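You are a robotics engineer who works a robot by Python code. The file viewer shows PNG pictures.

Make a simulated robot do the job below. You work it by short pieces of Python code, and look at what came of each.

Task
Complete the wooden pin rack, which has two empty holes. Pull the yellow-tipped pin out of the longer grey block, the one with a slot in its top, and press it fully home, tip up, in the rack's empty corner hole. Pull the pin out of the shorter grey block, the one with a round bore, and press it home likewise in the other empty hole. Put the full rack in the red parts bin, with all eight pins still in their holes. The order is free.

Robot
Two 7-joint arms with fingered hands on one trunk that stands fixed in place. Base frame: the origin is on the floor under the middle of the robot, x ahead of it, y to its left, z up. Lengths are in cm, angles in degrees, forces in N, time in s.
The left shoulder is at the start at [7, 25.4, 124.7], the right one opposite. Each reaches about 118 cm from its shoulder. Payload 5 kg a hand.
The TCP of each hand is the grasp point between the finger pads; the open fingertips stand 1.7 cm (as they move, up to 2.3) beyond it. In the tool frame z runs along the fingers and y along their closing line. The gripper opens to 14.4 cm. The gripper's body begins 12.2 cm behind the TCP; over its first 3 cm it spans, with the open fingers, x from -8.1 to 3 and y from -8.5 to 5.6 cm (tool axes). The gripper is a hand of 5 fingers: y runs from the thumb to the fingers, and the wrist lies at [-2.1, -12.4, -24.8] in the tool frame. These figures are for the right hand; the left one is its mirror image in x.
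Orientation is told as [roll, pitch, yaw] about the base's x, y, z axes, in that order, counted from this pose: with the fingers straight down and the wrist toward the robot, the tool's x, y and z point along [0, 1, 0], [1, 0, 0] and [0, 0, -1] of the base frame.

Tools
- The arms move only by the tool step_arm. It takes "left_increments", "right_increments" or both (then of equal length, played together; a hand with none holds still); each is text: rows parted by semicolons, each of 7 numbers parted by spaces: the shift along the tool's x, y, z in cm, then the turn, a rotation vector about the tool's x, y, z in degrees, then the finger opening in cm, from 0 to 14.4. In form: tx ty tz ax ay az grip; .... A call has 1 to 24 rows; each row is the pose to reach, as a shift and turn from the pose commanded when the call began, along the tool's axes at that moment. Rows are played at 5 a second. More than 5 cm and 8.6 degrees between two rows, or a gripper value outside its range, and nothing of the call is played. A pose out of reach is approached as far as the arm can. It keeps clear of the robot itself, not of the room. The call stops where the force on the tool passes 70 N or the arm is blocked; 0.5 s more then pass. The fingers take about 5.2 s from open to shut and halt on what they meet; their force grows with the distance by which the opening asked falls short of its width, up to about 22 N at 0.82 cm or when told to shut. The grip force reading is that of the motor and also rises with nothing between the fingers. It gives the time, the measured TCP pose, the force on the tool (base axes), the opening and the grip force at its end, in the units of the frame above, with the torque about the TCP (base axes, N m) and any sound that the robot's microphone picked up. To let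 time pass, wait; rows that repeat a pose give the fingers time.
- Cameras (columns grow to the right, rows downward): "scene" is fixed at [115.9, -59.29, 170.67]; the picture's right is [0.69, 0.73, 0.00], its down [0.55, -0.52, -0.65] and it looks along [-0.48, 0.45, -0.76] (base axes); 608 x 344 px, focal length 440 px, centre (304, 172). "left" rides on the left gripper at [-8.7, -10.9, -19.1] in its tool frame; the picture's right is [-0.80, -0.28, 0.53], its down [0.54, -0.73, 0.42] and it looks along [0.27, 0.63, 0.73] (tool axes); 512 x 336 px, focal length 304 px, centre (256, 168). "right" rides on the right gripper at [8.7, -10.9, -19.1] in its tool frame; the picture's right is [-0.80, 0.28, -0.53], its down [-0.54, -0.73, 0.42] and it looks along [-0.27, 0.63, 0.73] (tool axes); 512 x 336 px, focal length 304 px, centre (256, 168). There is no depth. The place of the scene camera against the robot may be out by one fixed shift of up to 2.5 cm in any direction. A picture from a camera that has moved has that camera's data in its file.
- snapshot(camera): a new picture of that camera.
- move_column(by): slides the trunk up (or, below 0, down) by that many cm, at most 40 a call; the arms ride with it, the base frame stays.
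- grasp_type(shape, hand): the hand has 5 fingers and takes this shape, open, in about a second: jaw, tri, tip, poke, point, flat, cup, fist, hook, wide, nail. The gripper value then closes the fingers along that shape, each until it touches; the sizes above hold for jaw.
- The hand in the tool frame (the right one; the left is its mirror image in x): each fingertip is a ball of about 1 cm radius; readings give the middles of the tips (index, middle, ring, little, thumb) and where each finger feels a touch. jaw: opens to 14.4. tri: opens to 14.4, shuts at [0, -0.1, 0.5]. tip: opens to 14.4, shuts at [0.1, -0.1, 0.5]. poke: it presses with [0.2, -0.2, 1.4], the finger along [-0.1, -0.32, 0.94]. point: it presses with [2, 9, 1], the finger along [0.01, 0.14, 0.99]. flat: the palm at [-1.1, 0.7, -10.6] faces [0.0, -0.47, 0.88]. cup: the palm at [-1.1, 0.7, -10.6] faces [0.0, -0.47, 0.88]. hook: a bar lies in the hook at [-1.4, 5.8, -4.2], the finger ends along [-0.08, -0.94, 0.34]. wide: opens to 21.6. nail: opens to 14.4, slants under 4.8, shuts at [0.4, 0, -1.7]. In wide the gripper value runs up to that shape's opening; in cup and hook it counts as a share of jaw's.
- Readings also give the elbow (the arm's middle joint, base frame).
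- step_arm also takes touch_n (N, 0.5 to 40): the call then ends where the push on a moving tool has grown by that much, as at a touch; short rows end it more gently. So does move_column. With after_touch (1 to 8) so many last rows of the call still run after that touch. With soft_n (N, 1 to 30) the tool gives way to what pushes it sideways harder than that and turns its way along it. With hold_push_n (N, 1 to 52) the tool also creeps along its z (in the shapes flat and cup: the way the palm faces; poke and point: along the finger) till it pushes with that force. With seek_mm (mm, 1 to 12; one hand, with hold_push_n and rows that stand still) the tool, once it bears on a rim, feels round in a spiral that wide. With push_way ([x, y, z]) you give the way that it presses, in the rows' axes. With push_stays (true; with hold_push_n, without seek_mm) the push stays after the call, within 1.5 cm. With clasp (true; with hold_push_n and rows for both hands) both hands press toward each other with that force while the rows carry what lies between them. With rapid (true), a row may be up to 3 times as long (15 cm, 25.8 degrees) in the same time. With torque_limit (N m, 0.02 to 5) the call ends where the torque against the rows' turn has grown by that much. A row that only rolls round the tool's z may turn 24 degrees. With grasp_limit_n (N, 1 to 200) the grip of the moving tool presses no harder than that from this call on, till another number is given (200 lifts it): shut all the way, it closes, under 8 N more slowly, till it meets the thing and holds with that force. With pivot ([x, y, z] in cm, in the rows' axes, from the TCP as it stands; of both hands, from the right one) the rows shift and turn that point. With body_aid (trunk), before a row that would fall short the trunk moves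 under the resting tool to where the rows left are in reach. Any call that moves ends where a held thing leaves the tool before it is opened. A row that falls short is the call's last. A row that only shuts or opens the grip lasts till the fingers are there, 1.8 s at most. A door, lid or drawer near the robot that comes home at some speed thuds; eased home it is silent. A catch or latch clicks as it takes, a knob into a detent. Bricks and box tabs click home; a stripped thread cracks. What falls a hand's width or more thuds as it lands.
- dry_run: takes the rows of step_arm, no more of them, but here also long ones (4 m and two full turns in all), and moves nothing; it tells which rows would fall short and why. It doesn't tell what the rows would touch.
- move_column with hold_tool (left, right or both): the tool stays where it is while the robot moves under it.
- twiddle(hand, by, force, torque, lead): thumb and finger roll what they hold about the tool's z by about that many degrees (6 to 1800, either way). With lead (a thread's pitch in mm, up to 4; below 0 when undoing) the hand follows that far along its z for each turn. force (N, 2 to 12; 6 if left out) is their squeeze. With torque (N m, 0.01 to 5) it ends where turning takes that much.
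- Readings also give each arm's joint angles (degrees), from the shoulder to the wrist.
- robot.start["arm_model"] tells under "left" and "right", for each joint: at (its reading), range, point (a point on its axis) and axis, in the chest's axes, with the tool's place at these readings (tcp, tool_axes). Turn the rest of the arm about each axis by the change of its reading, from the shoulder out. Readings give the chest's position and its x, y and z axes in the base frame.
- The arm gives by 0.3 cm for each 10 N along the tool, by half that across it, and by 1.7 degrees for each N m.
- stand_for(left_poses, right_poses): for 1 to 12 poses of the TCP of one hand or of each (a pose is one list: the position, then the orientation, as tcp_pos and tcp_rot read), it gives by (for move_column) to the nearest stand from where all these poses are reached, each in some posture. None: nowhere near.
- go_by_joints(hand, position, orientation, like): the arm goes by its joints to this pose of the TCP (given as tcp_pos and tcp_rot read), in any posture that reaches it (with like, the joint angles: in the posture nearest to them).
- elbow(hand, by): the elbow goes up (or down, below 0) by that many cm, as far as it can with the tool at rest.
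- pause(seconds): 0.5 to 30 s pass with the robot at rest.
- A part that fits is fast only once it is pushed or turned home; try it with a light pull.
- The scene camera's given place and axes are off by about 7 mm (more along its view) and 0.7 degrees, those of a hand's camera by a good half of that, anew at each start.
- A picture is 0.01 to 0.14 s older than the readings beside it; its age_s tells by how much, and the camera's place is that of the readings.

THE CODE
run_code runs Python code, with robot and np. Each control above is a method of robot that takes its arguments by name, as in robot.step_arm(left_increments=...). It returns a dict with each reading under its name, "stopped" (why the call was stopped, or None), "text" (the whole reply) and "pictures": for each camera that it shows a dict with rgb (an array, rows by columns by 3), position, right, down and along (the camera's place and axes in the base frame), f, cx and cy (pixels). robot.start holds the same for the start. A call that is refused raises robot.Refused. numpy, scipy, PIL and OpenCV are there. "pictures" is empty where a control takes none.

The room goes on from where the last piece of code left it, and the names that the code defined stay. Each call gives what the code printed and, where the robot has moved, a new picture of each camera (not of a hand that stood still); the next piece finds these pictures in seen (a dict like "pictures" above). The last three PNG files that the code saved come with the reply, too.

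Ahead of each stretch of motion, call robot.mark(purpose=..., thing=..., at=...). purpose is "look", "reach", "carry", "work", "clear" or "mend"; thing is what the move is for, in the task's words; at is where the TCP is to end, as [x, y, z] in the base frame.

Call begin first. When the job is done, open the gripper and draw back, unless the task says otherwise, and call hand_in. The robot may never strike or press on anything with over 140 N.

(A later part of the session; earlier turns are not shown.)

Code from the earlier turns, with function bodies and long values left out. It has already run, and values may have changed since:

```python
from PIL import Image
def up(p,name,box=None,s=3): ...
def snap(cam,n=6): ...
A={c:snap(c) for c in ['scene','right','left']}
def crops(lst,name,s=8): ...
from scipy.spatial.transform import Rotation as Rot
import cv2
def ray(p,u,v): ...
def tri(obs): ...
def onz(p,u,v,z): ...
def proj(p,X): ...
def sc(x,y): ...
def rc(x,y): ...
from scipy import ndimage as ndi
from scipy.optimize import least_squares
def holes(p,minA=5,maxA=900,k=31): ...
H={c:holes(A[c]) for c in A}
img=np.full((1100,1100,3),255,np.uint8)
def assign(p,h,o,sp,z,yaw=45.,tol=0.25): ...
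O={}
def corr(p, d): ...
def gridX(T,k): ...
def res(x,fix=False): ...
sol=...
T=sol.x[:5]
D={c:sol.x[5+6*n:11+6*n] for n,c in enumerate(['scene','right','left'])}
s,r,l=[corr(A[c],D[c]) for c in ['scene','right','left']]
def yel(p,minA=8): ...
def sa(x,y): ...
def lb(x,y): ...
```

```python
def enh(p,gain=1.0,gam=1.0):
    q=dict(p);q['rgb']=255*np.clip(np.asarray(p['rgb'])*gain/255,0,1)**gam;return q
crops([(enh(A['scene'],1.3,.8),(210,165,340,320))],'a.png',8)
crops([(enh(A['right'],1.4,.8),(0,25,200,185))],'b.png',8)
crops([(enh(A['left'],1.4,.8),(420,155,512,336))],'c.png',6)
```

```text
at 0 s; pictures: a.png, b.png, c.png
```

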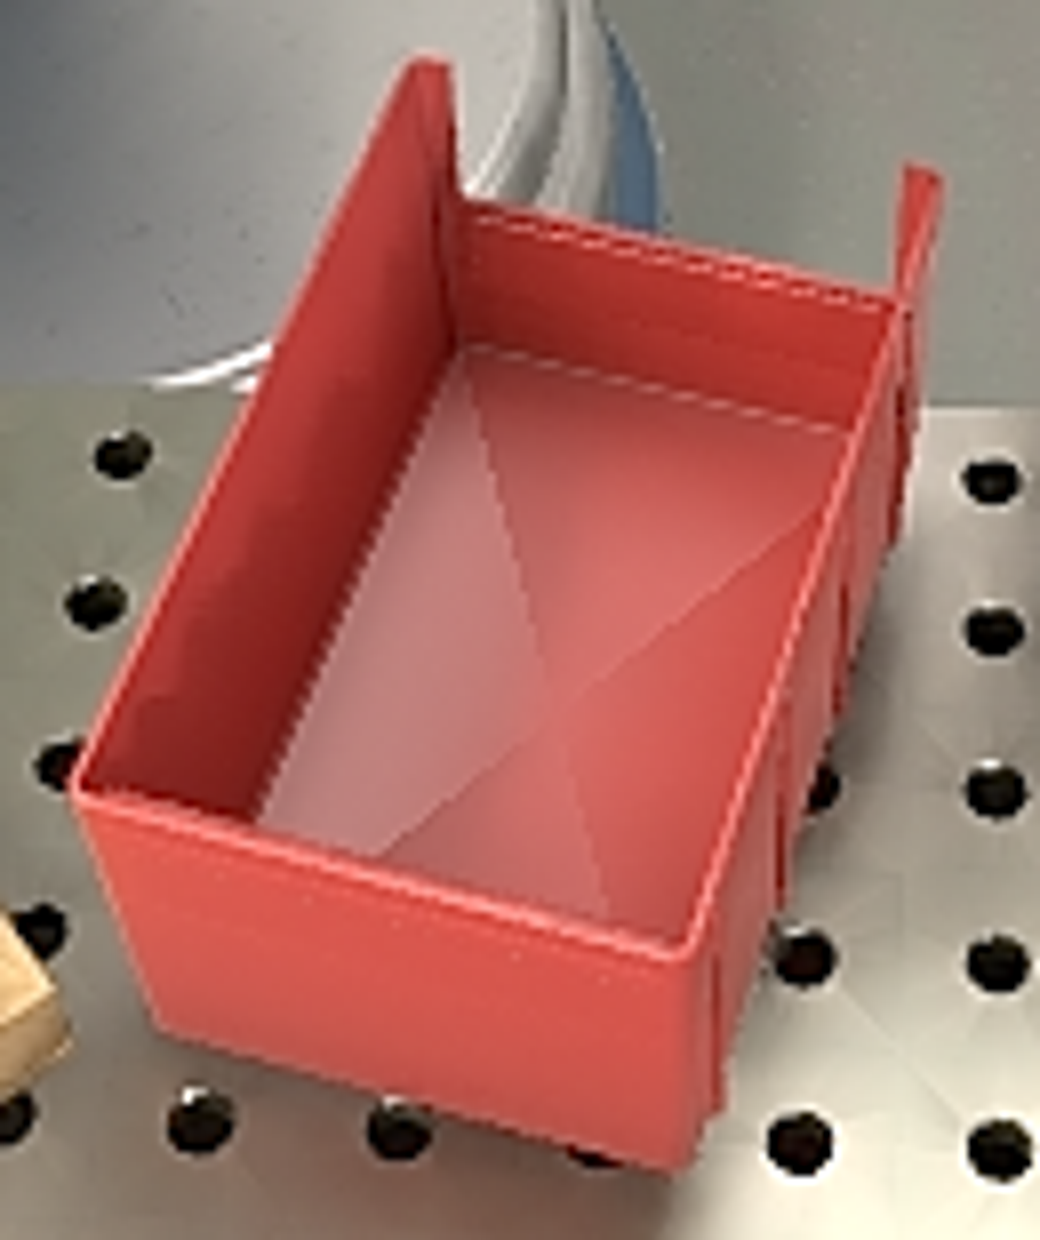

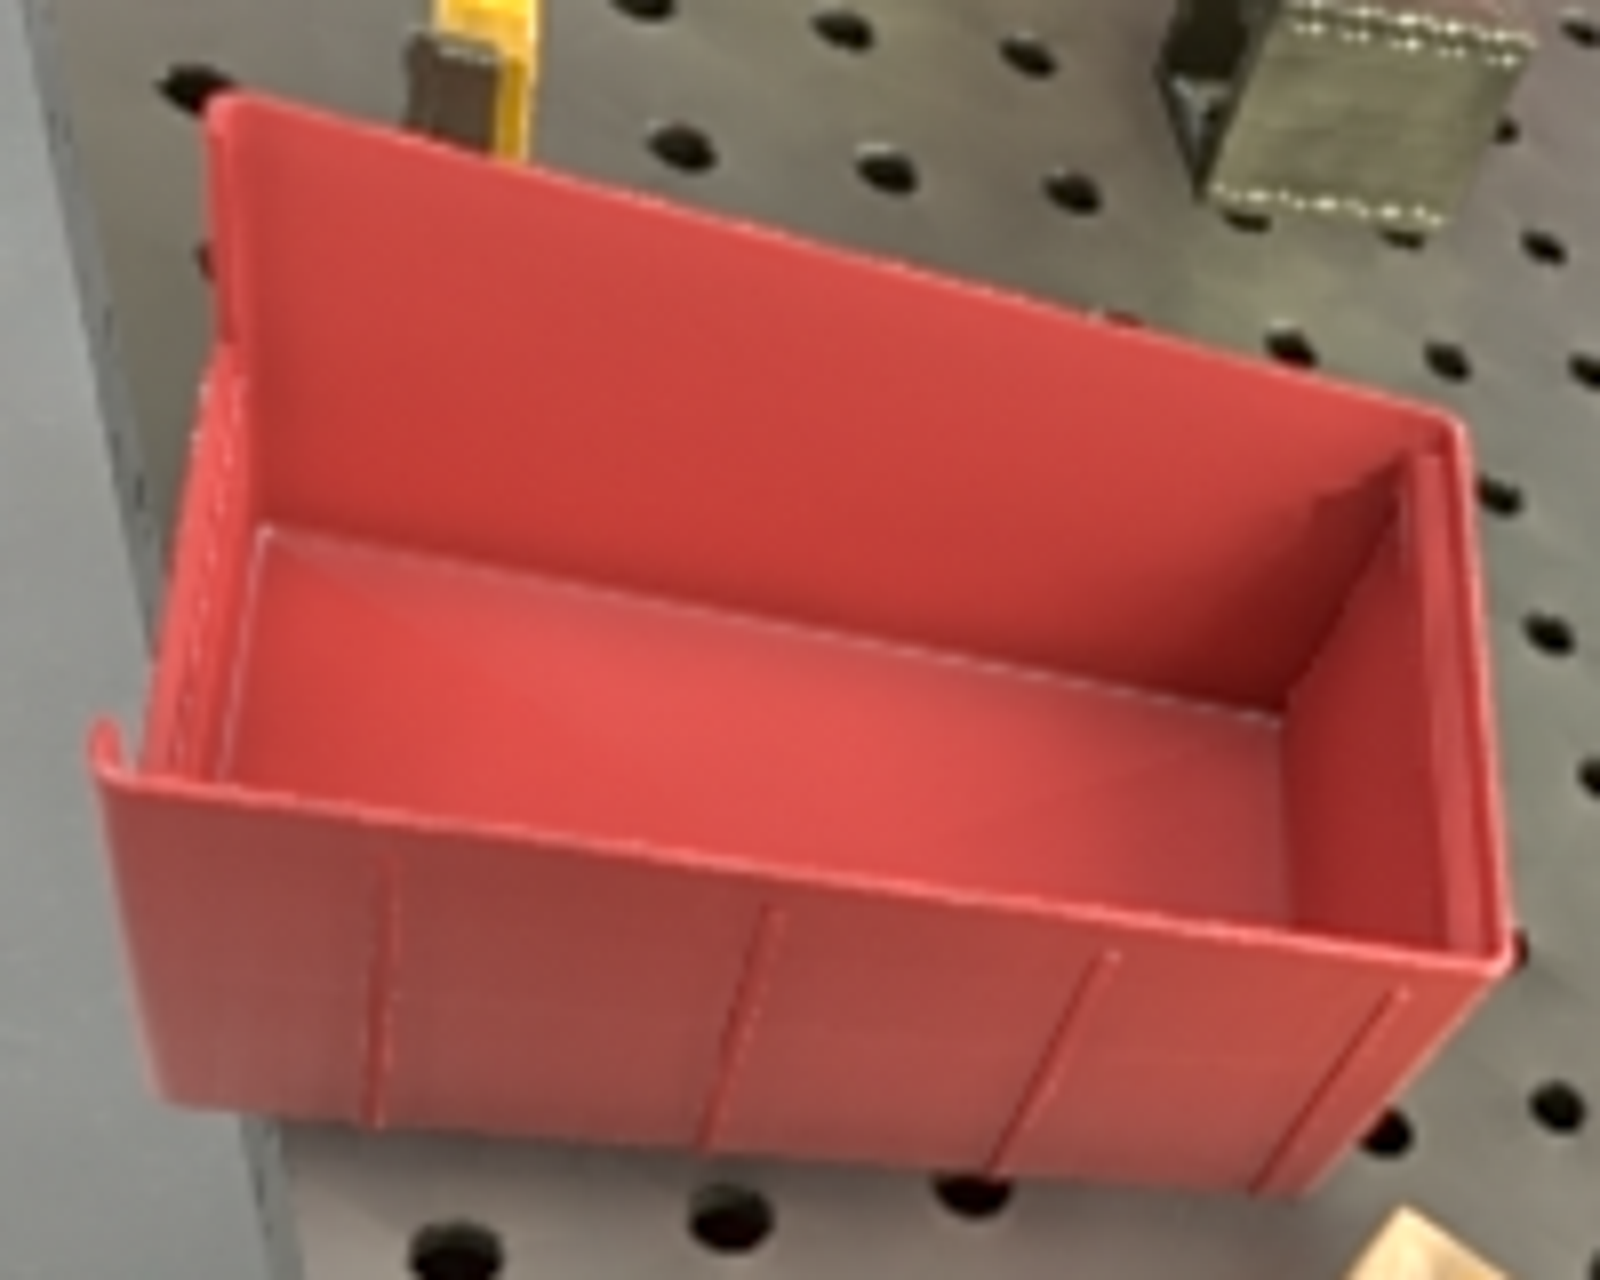

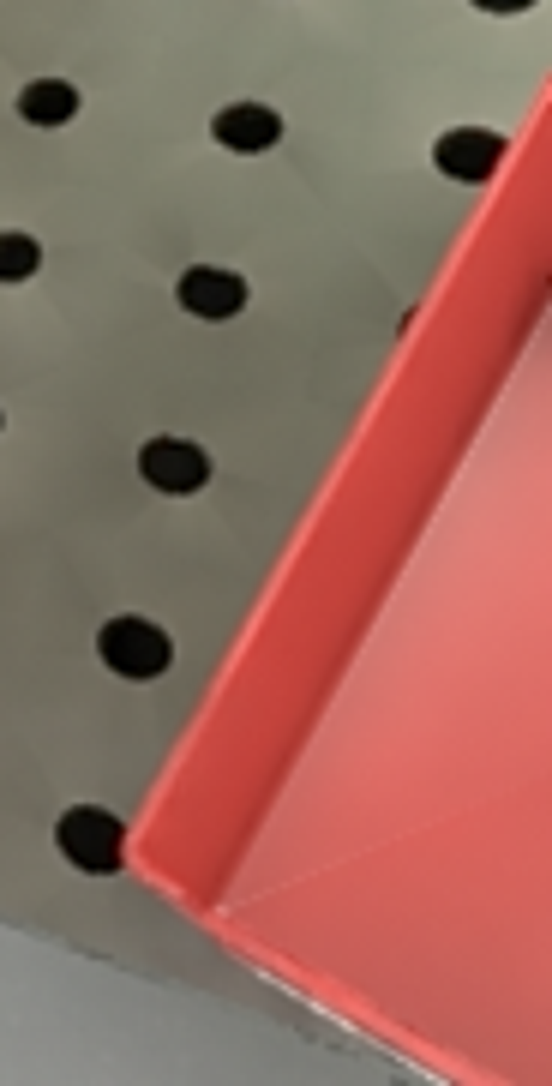

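```python
def sb(x,y):return (s,210+x/8,165+y/8)
def rb(x,y):return (r,x/8,25+y/8)
def lc(x,y):return (l,420+x/6,155+y/6)
f1,e=tri([rb(265,530),lc(222,912)]);print('floor corner',f1,e)
zf=f1[2]
pts={'f front left':f1,'f back left':onz(*rb(1280,720),zf),'f front right':onz(*sb(460,347),zf),'centre':onz(*sb(557,712),zf),
'top FL':onz(*rb(205,92),97.1),'top BL':onz(*rb(1465,415),97.1),'top BR':onz(*rb(1517,972),97.1),'top FR':onz(*rb(85,780),97.1),
'sBR':onz(*sb(68,800),97.1),'sBL':onz(*sb(692,965),97.1),'lFL':onz(*lc(118,860),97.1),
'front wall':tri([rb(225,350),sb(897,297)])[0]}
a=pts['top BR']-pts['top FR']+pts['top BL']-pts['top FL'];a[2]=0;a/=np.linalg.norm(a);b=np.array([-a[1],a[0],0])
C=np.mean([pts[k] for k in ['top FL','top BL','top BR','top FR']],0)
print(C,a,np.degrees(np.arctan2(a[1],a[0])))
for k,v in pts.items():print(k,v,'local',round((v-C)@a,2),round((v-C)@b,2))
# ledge: intersect with left inner wall
for px in [(1405,452),(1440,455),(1402,545)]:
    o,d=ray(*rb(*px));t=(6.9-(o-C)@b)/(d@b);v=o+t*d;print('ledge',v,(v-C)@a)
binC,binA,binB=C,a,b
import inspect
print([m for m in dir(robot) if not m.startswith('_')])
```

```text
floor corner [ 75.46 -15.58  85.37] [0.02, 0.02]
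[ 75.41 -28.35  97.1 ] [ 0.52 -0.85  0.  ] -58.610906338608935
f front left [ 75.46 -15.58  85.37] local -10.87 6.7
f back left [ 86.67 -34.31  85.37] local 10.96 6.51
f front right [ 64.51 -22.49  85.37] local -10.68 -6.25
centre [ 75.62 -28.37  85.37] local 0.13 0.18
top FL [ 75.55 -14.48  97.1 ] local -11.77 7.35
top BL [ 87.92 -34.54  97.1 ] local 11.8 7.46
top BR [ 75.15 -42.24  97.1 ] local 11.72 -7.46
top FR [ 63.01 -22.14  97.1 ] local -11.76 -7.35
sBR [ 75.27 -42.14  97.1 ] local 11.7 -7.3
sBL [ 87.94 -34.48  97.1 ] local 11.77 7.5
lFL [ 75.85 -14.5   97.1 ] local -11.59 7.59
front wall [ 74.95 -15.15  91.28] local -11.5 6.48
ledge [ 86.87 -33.89  96.01] 10.702875027300292
ledge [ 87.28 -34.56  96.19] 11.480708007301676
ledge [ 87.41 -34.78  92.8 ] 11.737894785165565
['Refused', 'start']
at 0 s; pictures: none, as the robot has not moved
```

```python
R0=np.array([[0,1,0],[1,0,0],[0,0,-1.]]).T
def Rof(rpy):return Rot.from_euler('xyz',rpy,degrees=True).as_matrix()@R0
def rpyof(R):return Rot.from_matrix(R@R0.T).as_euler('xyz',degrees=True)
last=robot.start
def pose(h):return np.array(last[h+'_tcp_pos'],float),Rof(last[h+'_tcp_rot'])
def rows(h,poses,base=None):
    p0,Rb=base if base is not None else pose(h);out=[]
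    for p,R,g in poses:
        t=Rb.T@(np.asarray(p)-p0);a=np.degrees(Rot.from_matrix(Rb.T@R).as_rotvec())
        out.append(' '.join('%.3f'%x for x in [*t,*a,g]))
    return '; '.join(out)
from scipy.special import comb
def path(h,ctrl,rpy,g,n,g0=None,base=None):
    p0,Rb=base if base is not None else pose(h)
    Cc=np.array([p0]+[np.array(c,float) for c in ctrl]);m=len(Cc)-1
    tt=np.linspace(0,1,400);B=sum(comb(m,i)*np.outer(tt**i*(1-tt)**(m-i),Cc[i]) for i in range(m+1))
    L=np.r_[0,np.cumsum(np.linalg.norm(np.diff(B,axis=0),axis=1))]+tt*1e-6
    k=(np.arange(n)+.5)/n;v=np.minimum(1,np.minimum(k,1-k)/0.28);v=np.sin(v*np.pi/2);f=np.cumsum(v)/v.sum()
    R1=Rof(rpy) if rpy is not None else Rb;rv=Rot.from_matrix(Rb.T@R1).as_rotvec()
    out=[]
    for x in f:
        p=np.array([np.interp(x*L[-1],L,B[:,i]) for i in range(3)])
        out.append((p,Rb@Rot.from_rotvec(rv*x).as_matrix(),g if g0 is None else g0+(g-g0)*x))
    return out
def show(o,h='right'):
    print('t',o['time_s'],'stopped',o['stopped'])
    for ln in o['text'].split('\n'):
        if ln.startswith(('left_' if h=='right' else 'right_' if h=='left' else '##','chest axes','time_s','trunk')):continue
        print('  ',ln)
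def step(**kw):
    global last
    last=robot.step_arm(**kw);return last
pinA=np.array([104.28,-8.47,94.03]);pinB=np.array([104.48,-22.82,94.04])
pr=path('right',[[85,-35,113],[102,-10,108],[104.2,-8.3,101]],[0,0,20],4.5,22)
pl=path('left',[[76,14,119],[72,20,115]],[0,0,-25],14.4,15);pl+= [pl[-1]]*7
print(robot.dry_run(right_increments=rows('right',pr),left_increments=rows('left',pl))['text'])
print(robot.stand_for(right_poses=[[104.3,-8.3,94.2,0,0,20],[104.5,-22.6,94.2,0,0,20],[104.5,-22.6,102,0,0,20],[56.8,-44.7,90,0,0,20],[61.7,-45,90,0,0,20]])['text'])
```

```text
every row is in reach
left fingertips at the last pose, as now bent (base frame): [[78.8, 15.9, 114.6], [80.0, 18.1, 114.5], [81.0, 20.1, 115.1], [81.7, 22.3, 117.7], [64.4, 23.7, 114.7]]
right fingertips at the last pose, as now bent (base frame): [[111.5, -4.6, 100.8], [112.4, -6.9, 100.7], [113.3, -9.1, 101.3], [113.7, -11.2, 103.9], [96.3, -11.1, 101.0]]
by: None
at 0 s; pictures: scene
```

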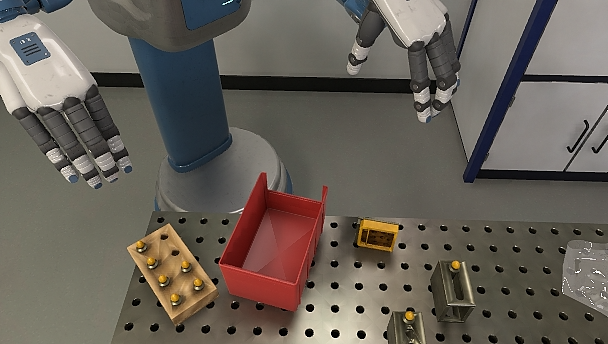

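```python
for P in [[104.3,-8.3,94.2],[104.5,-22.6,94.2],[104.5,-22.6,102],[56.8,-44.7,90],[61.7,-45,90]]:
    print(P,[(y,robot.stand_for(right_poses=[P+[0,0,y]])['text']) for y in (0,20,40)])
AM=robot.start['arm_model']
def fk(h,q):
    m=AM[h];R=np.eye(3);t=np.zeros(3);pts=[]
    for i in range(7):
        ax=np.array(m['axis'][i]);ax/=np.linalg.norm(ax);pt=np.array(m['point'][i]);pts.append(R@pt+t)
        Ri=Rot.from_rotvec(ax*np.radians(q[i]-m['at'][i])).as_matrix();t=R@(pt-Ri@pt)+t;R=R@Ri
    Cx=np.array(last['chest axes']).T;c=np.array(last['chest position'])
    return Cx@(R@np.array(m['tcp'])+t)+c,Cx@R@np.array(m['tool_axes']).T,np.array(pts)@Cx.T+c
def ik(h,p,R,q0=None):
    q0=np.array(last[h+'_joint angles']) if q0 is None else np.array(q0);rg=np.array(AM[h]['range'])
    def f(q):
        a,b,_=fk(h,q);return np.r_[a-p,np.degrees(Rot.from_matrix(b@R.T).as_rotvec()),(q-q0)*0.003]
    so=least_squares(f,np.clip(q0,rg[:,0]+.1,rg[:,1]-.1),bounds=(rg[:,0],rg[:,1]));return so.x,np.abs(so.fun[:6]).max()
for P in [[104.3,-8.3,94.2],[104.5,-22.6,94.2],[56.8,-44.7,90]]:
    for y in (0,20,40):
        q,e=ik('right',np.array(P),Rof([0,0,y]));print(P,y,q.round(0),round(e,2),fk('right',q)[2][3])
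        print('   ',robot.dry_run(right_increments=rows('right',[(np.array(P),Rof([0,0,y]),4)]),left_increments=rows('left',pl[-1:]))['text'].split('\n')[0])
```

```text
[104.3, -8.3, 94.2] [(0, 'by: None'), (20, 'by: None'), (40, 'by: None')]
[104.5, -22.6, 94.2] [(0, 'by: 0.0'), (20, 'by: None'), (40, 'by: None')]
[104.5, -22.6, 102] [(0, 'by: 0.0'), (20, 'by: None'), (40, 'by: None')]
[56.8, -44.7, 90] [(0, 'by: 0.0'), (20, 'by: 0.0'), (40, 'by: 0.0')]
[61.7, -45, 90] [(0, 'by: 0.0'), (20, 'by: 0.0'), (40, 'by: 0.0')]
[104.3, -8.3, 94.2] 0 [ 71.   4. -42.  43.  26. -69.  26.] 0.01 [ 52.08 -26.02 111.75]
    every row is in reach
[104.3, -8.3, 94.2] 20 [ 72.   4. -38.  39.  39. -65.  -1.] 0.01 [ 52.28 -26.77 112.5 ]
    every row is in reach
[104.3, -8.3, 94.2] 40 [ 77.   1. -31.  22.  49. -64. -33.] 0.02 [ 53.28 -24.14 117.17]
    every row is in reach
[104.5, -22.6, 94.2] 0 [ 69.  14. -38.  47.  31. -69.  17.] 0.0 [ 50.74 -34.53 110.4 ]
    every row is in reach
[104.5, -22.6, 94.2] 20 [ 70.  14. -34.  41.  44. -67. -10.] 0.01 [ 51.18 -34.52 111.84]
    every row is in reach
[104.5, -22.6, 94.2] 40 [ 78.   9. -27.  21.  53. -68. -43.] 0.02 [ 53.02 -31.08 117.66]
    every row is in reach
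[56.8, -44.7, 90] 0 [ -9.  69.   6. 130.  50. -71.  38.] 0.0 [  7.92 -69.26 108.01]
    every row is in reach
[56.8, -44.7, 90] 20 [-12.  69.  10. 126.  66. -64.  11.] 0.0 [  7.17 -69.36 108.23]
    every row is in reach
[56.8, -44.7, 90] 40 [ -6.  68.   8. 119.  81. -66. -17.] 0.0 [  8.58 -68.84 106.99]
    every row is in reach
at 0 s; pictures: scene
```

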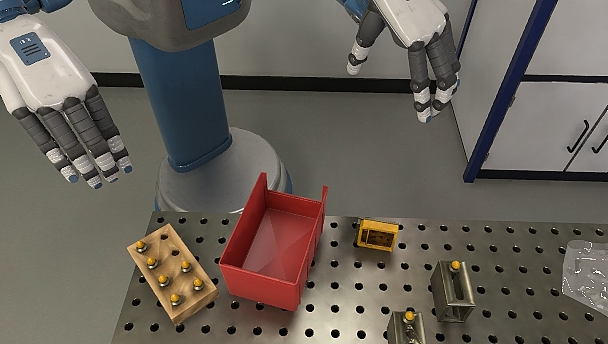

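```python
LOG=[dict(cam=c,p=A[c],tcp=pose(c) if c!='scene' else None,uv=O[c][0],k=O[c][1]) for c in A]
robot.mark(purpose='reach',thing='yellow-tipped pin in the longer grey block',at=[104.2,-8.3,94.3])
last=robot.grasp_type(shape='tri',hand='right');print(last['right_fingertips'])
pr=path('right',[[84,-35,113],[101,-11,107],[104.0,-8.3,99.5]],[0,0,0],4.2,20)
pl=path('left',[[77,10,119],[73,18,115]],[0,0,-28],14.4,12);pl+= [pl[-1]]*8
o=step(right_increments=rows('right',pr),left_increments=rows('left',pl));show(o,'both')
```

```text
[[1.22, 8.08, 0.51], [-1.24, 8.25, 0.57], [-3.52, -0.98, -7.46], [-5.17, -1.34, -7.95], [0.0, -8.3, 0.31]]
t 7.5 stopped None
   left_tcp_pos: [72.83, 18.2, 115.12]
   left_tcp_rot: [0.1, -0.2, -28.0]
   left_wrist_force: [-0.2, -0.1, 0.7]
   left_ft_torque: [0.04, -0.04, 0.0]
   left_gripper_width: 14.38
   left_gripper_force: 0.1
   left_shape: jaw
   left_fingertips: [[-0.86, 8.11, 0.53], [1.64, 8.23, 0.62], [3.83, 8.27, -0.03], [6.09, 8.0, -2.69], [0.01, -8.28, 0.28]]
   left_joint angles: [68.7, 40.5, -40.2, 110.6, 65.7, -95.4, 25.5]
   left_elbow: [42.69, 54.0, 113.74]
   right_tcp_pos: [103.86, -8.43, 99.85]
   right_tcp_rot: [-0.1, -0.2, 0.1]
   right_wrist_force: [0.5, -0.8, 0.1]
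   right_ft_torque: [0.03, 0.01, 0.04]
   right_gripper_width: 4.1
   right_gripper_force: 0.2
   right_shape: tri
   right_fingertips: [[1.17, 3.11, 0.66], [-1.17, 3.16, 0.6], [-3.54, -0.99, -7.79], [-5.1, -1.2, -8.82], [0.01, -3.16, 0.44]]
   right_joint angles: [74.6, 7.8, -48.4, 49.5, 32.7, -74.2, 29.5]
   right_elbow: [52.52, -29.19, 114.58]
   left joints allow a turn about the tool's z of: [180.0, -170.0]
   right joints allow a turn about the tool's z of: [40.0, -40.0]
   chest position: [0.79, 0.1, 124.68]
at 8 s; pictures: scene, right, left
```

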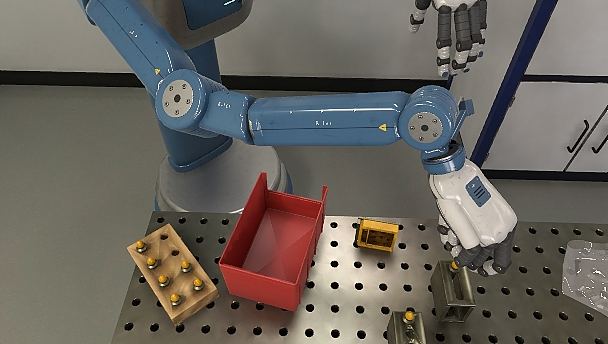

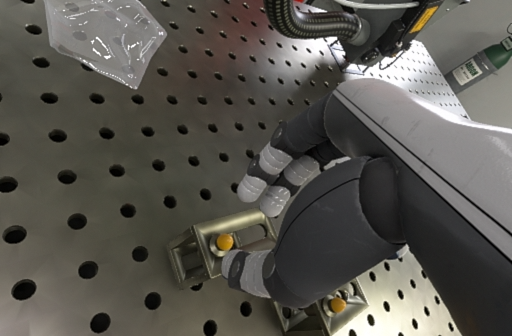

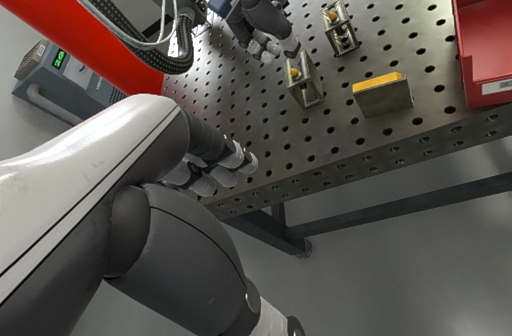

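```python
def addview(cam,n=5,tol=0.2):
    p=snap(cam,n);h=holes(p,k=61 if cam=='right' else 31,maxA=1500);q=corr(p,D[cam])
    uv,k,e=assign(q,h,T[:2],T[4],T[2],T[3],tol)
    ok=(k[:,0]>=0)&(k[:,1]>=0);uv,k=uv[ok],k[ok]
    def f(d):return np.r_[((proj(corr(q,d),gridX(T,k))-uv)/.3).ravel(),d/.5]
    so=least_squares(f,np.zeros(6),loss='cauchy');er=np.linalg.norm(proj(corr(q,so.x),gridX(T,k))-uv,axis=1);ok=er<0.9
    v=dict(cam=cam,p=p,tcp=pose(cam) if cam!='scene' else None,uv=uv[ok],k=k[ok],q=corr(q,so.x),tips=np.array(last[cam+'_fingertips']) if cam!='scene' else None)
    print(cam,'holes',ok.sum(),'/',len(ok),'rms',np.sqrt((er[ok]**2).mean()).round(2),'dev',so.x)
    LOG.append(v);return v
def BA(freescale=False):
    global T,D
    cams=['scene','right','left'];n=len(LOG)
    def f(x):
        T_=x[:5];out=[[(T_[4]-5)/(0.2 if freescale else 0.001)]]
        for i,c in enumerate(cams):out.append(x[5+6*i:11+6*i]/([1.5]*3+[.5]*3 if c=='scene' else [.3]*3+[.3]*3))
        for j,v in enumerate(LOG):
            i=cams.index(v['cam']);e=x[23+6*j:29+6*j];q=corr(corr(v['p'],x[5+6*i:11+6*i]),e);v['q']=q
            rr=((proj(q,gridX(T_,v['k']))-v['uv'])/.25).ravel();out.append(rr/(1+(rr/2.5)**2)**.25)
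            out.append(e/([1e-3]*6 if v['cam']=='scene' else [.06]*3+[.12]*3))
        return np.concatenate(out)
    so=least_squares(f,np.r_[T,D['scene'],D['right'],D['left'],np.zeros(6*n)]);f(so.x)
    sd=np.sqrt(np.diag(np.linalg.inv(so.jac.T@so.jac)))
    print('T',so.x[:5].round(3).tolist(),'sd',sd[:5].round(3).tolist());print(so.x[5:23].reshape(3,6));print('per view\n',so.x[23:].reshape(-1,6))
    if not freescale:T=so.x[:5];D={c:so.x[5+6*i:11+6*i] for i,c in enumerate(cams)}
vr=addview('right');vl=addview('left')
BA(True);BA()
s,r,l=[v['q'] for v in LOG[:3]]
print(yel(vr['p']),yel(vl['p']))
crops([(enh(vr['p'],1.2,.8),(160,160,380,336))],'a.png',7)
s1=corr(snap('scene'),D['scene'])
crops([(enh(vl['p'],1.2,.8),(235,0,365,115)),(enh(s1,1.2,.8),(425,220,520,330))],'b.png',8)
```

```text
right holes 52 / 53 rms 0.23 dev [-0.14  0.08 -0.05  0.07  0.11 -0.01]
left holes 38 / 38 rms 0.15 dev [-0.25  0.04 -0.06 -0.1   0.12 -0.06]
T [49.487, -42.238, 84.388, 44.964, 5.0] sd [0.183, 0.182, 0.225, 0.082, 0.007]
[[ 0.09 -0.27  2.77 -0.07 -0.12 -0.25]
 [-0.32  0.45 -0.47  0.1  -0.    0.24]
 [-0.03 -0.46  0.15  0.13 -0.43 -0.01]]
per view
 [[ 0.   -0.    0.   -0.   -0.   -0.  ]
 [ 0.    0.   -0.01 -0.   -0.03  0.03]
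 [ 0.04 -0.02  0.03  0.03 -0.05  0.03]
 [-0.01  0.02 -0.01  0.02  0.03  0.01]
 [-0.04  0.   -0.03 -0.01 -0.02 -0.03]]
T [49.488, -42.237, 84.389, 44.964, 5.0] sd [0.173, 0.17, 0.214, 0.082, 0.001]
[[ 0.09 -0.27  2.77 -0.07 -0.12 -0.25]
 [-0.32  0.45 -0.47  0.1  -0.    0.24]
 [-0.03 -0.46  0.15  0.13 -0.43 -0.01]]
per view
 [[ 0.   -0.    0.   -0.   -0.   -0.  ]
 [ 0.    0.   -0.01 -0.   -0.03  0.03]
 [ 0.04 -0.02  0.03  0.03 -0.05  0.03]
 [-0.01  0.02 -0.01  0.02  0.03  0.01]
 [-0.04  0.   -0.03 -0.01 -0.02 -0.03]]
[[424.1   19.7  164.  ]
 [224.56 242.69 185.  ]
 [337.28 305.17 139.  ]] [[332.98  16.4   29.  ]
 [294.36  72.93  28.  ]
 [376.64  81.52 278.  ]]
at 8 s; pictures: a.png, b.png
```

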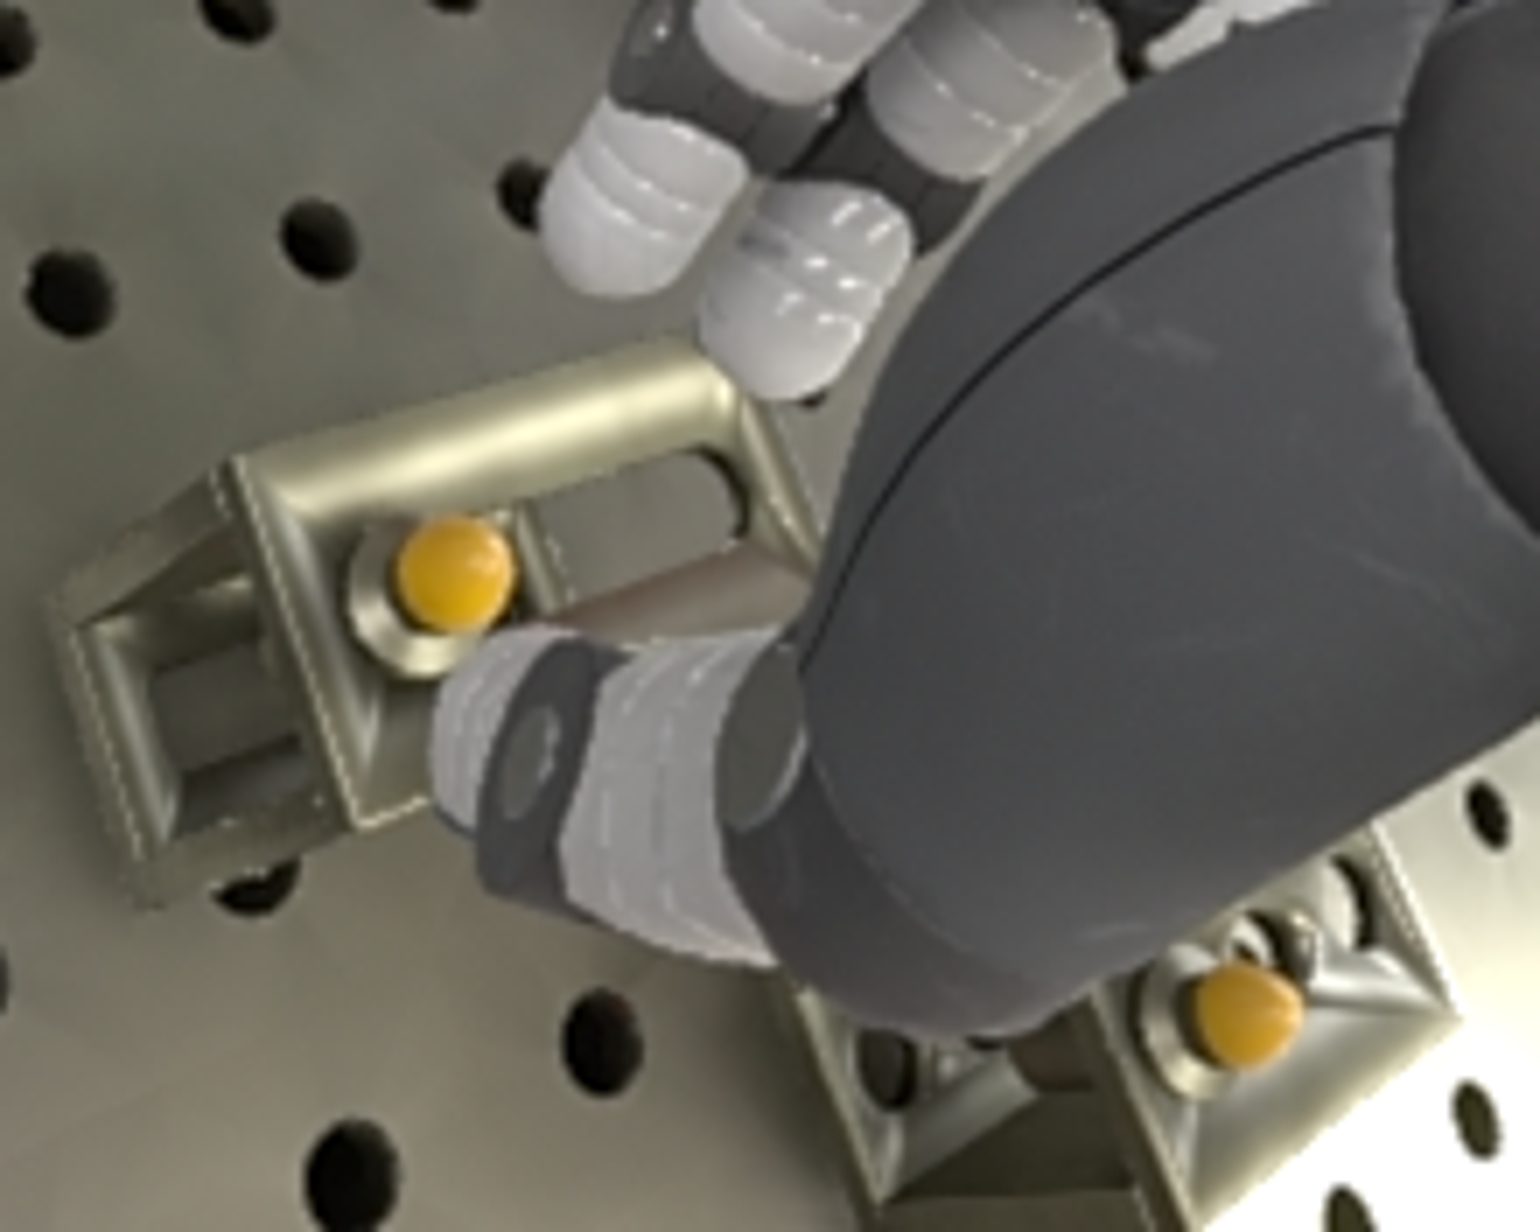

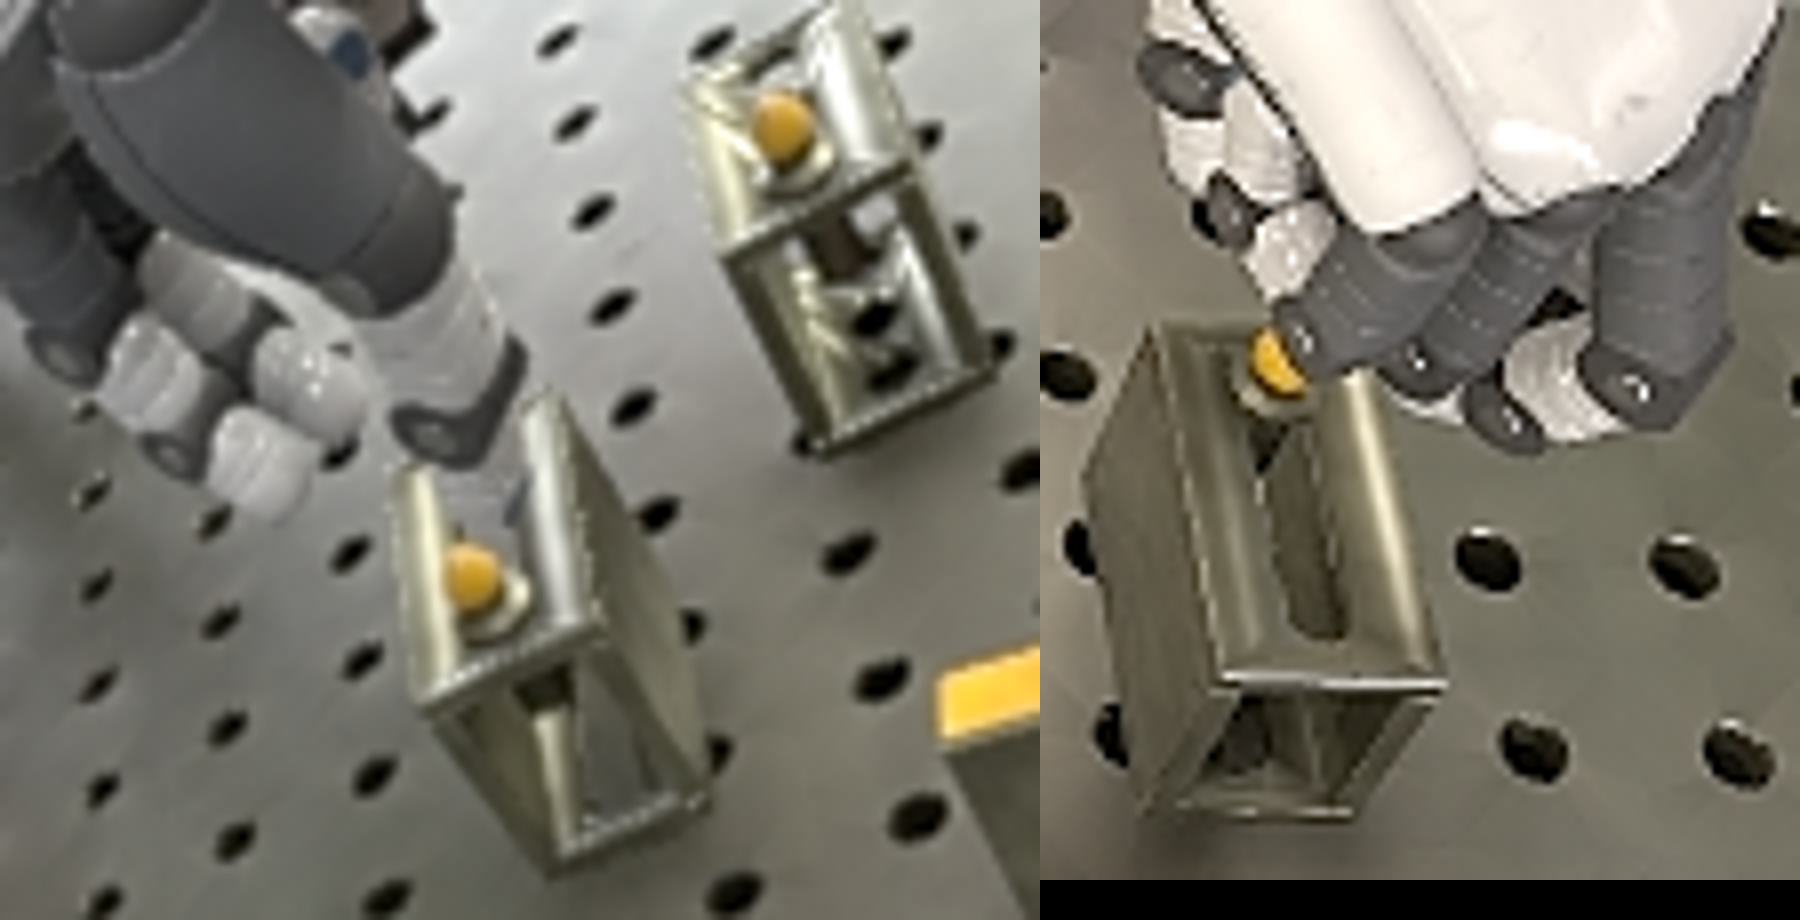

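```python
qr,ql=vr['q'],vl['q']
pinA,e=tri([(s,455.8,265),(l,290+194/9,80+754/9),(qr,160+455/7,160+574/7),(ql,235+474/8,577/8)]);print(pinA,e)
pinB,e=tri([(s,409.5,315.7),(l,290+810/9,80+346/9),(r,494/3,35/3),(qr,160+1248/7,160+1015/7),(ql,235+783/8,127/8)]);print(pinB,e)
def overlay(p,box,sc_,curves,name=None,gain=1.2,gam=.8):
    im=Image.fromarray(enh(p,gain,gam)['rgb'].astype(np.uint8)).crop(box);im=np.array(im.resize((im.width*sc_,im.height*sc_),Image.BICUBIC))
    for X,col in curves:
        uv=(proj(p,np.atleast_2d(X))-box[:2])*sc_-.5
        for u in uv:cv2.circle(im,(int(round(u[0])),int(round(u[1]))),1,col,-1)
    im=Image.fromarray(im)
    if name:im.save(name)
    return im
def hcat(ims,name):
    o=Image.new('RGB',(sum(i.width for i in ims),max(i.height for i in ims)));x=0
    for i in ims:o.paste(i,(x,0));x+=i.width
    o.save(name)
def circ(c,r_,n=(0,0,1),m=40):
    n=np.array(n,float);n/=np.linalg.norm(n);a=np.cross(n,[1,.1,0]);a/=np.linalg.norm(a);b=np.cross(n,a);t=np.linspace(0,2*np.pi,m,endpoint=False)
    return np.asarray(c)+r_*(np.outer(np.cos(t),a)+np.outer(np.sin(t),b))
def ball(p,c,r_):return circ(c,r_,np.asarray(c)-p['position'])
def tipsW(h='right'):
    p,R=pose(h);return np.array(last[h+'_fingertips'])@R.T+p
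tw=tipsW();print(tw)
def cv(p):return [(ball(p,tw[i],1.0),(255,0,0)) for i in (0,1,4)]+[(circ([*P[:2],T[2]+8+dz],rr),col) for P in (pinA,pinB) for dz,rr,col in [(0,1.25,(0,255,0)),(1.2,.8,(0,0,255))]]
hcat([overlay(qr,(195,165,305,295),8,cv(qr)),overlay(ql,(245,25,320,105),12,cv(ql))],'a.png')
crops([(enh(qr,1.3,.75),(200,222,245,265)),(enh(qr,1.3,.75),(315,285,355,325))],'b.png',20)
crops([(enh(ql,1.3,.7),(280,60,325,115)),(enh(ql,1.3,.7),(318,0,362,60))],'c.png',18)
```

```text
[104.05  -8.5   93.97] [0.02, 0.03, 0.04, 0.05]
[104.25 -22.84  94.  ] [0.02, 0.02, 0.07, 0.06, 0.04]
[[106.97  -7.26  99.2 ]
 [107.02  -9.6   99.26]
 [102.85 -11.96 107.64]
 [102.64 -13.52 108.67]
 [100.7   -8.43  99.4 ]]
at 8 s; pictures: a.png, b.png, c.png
```

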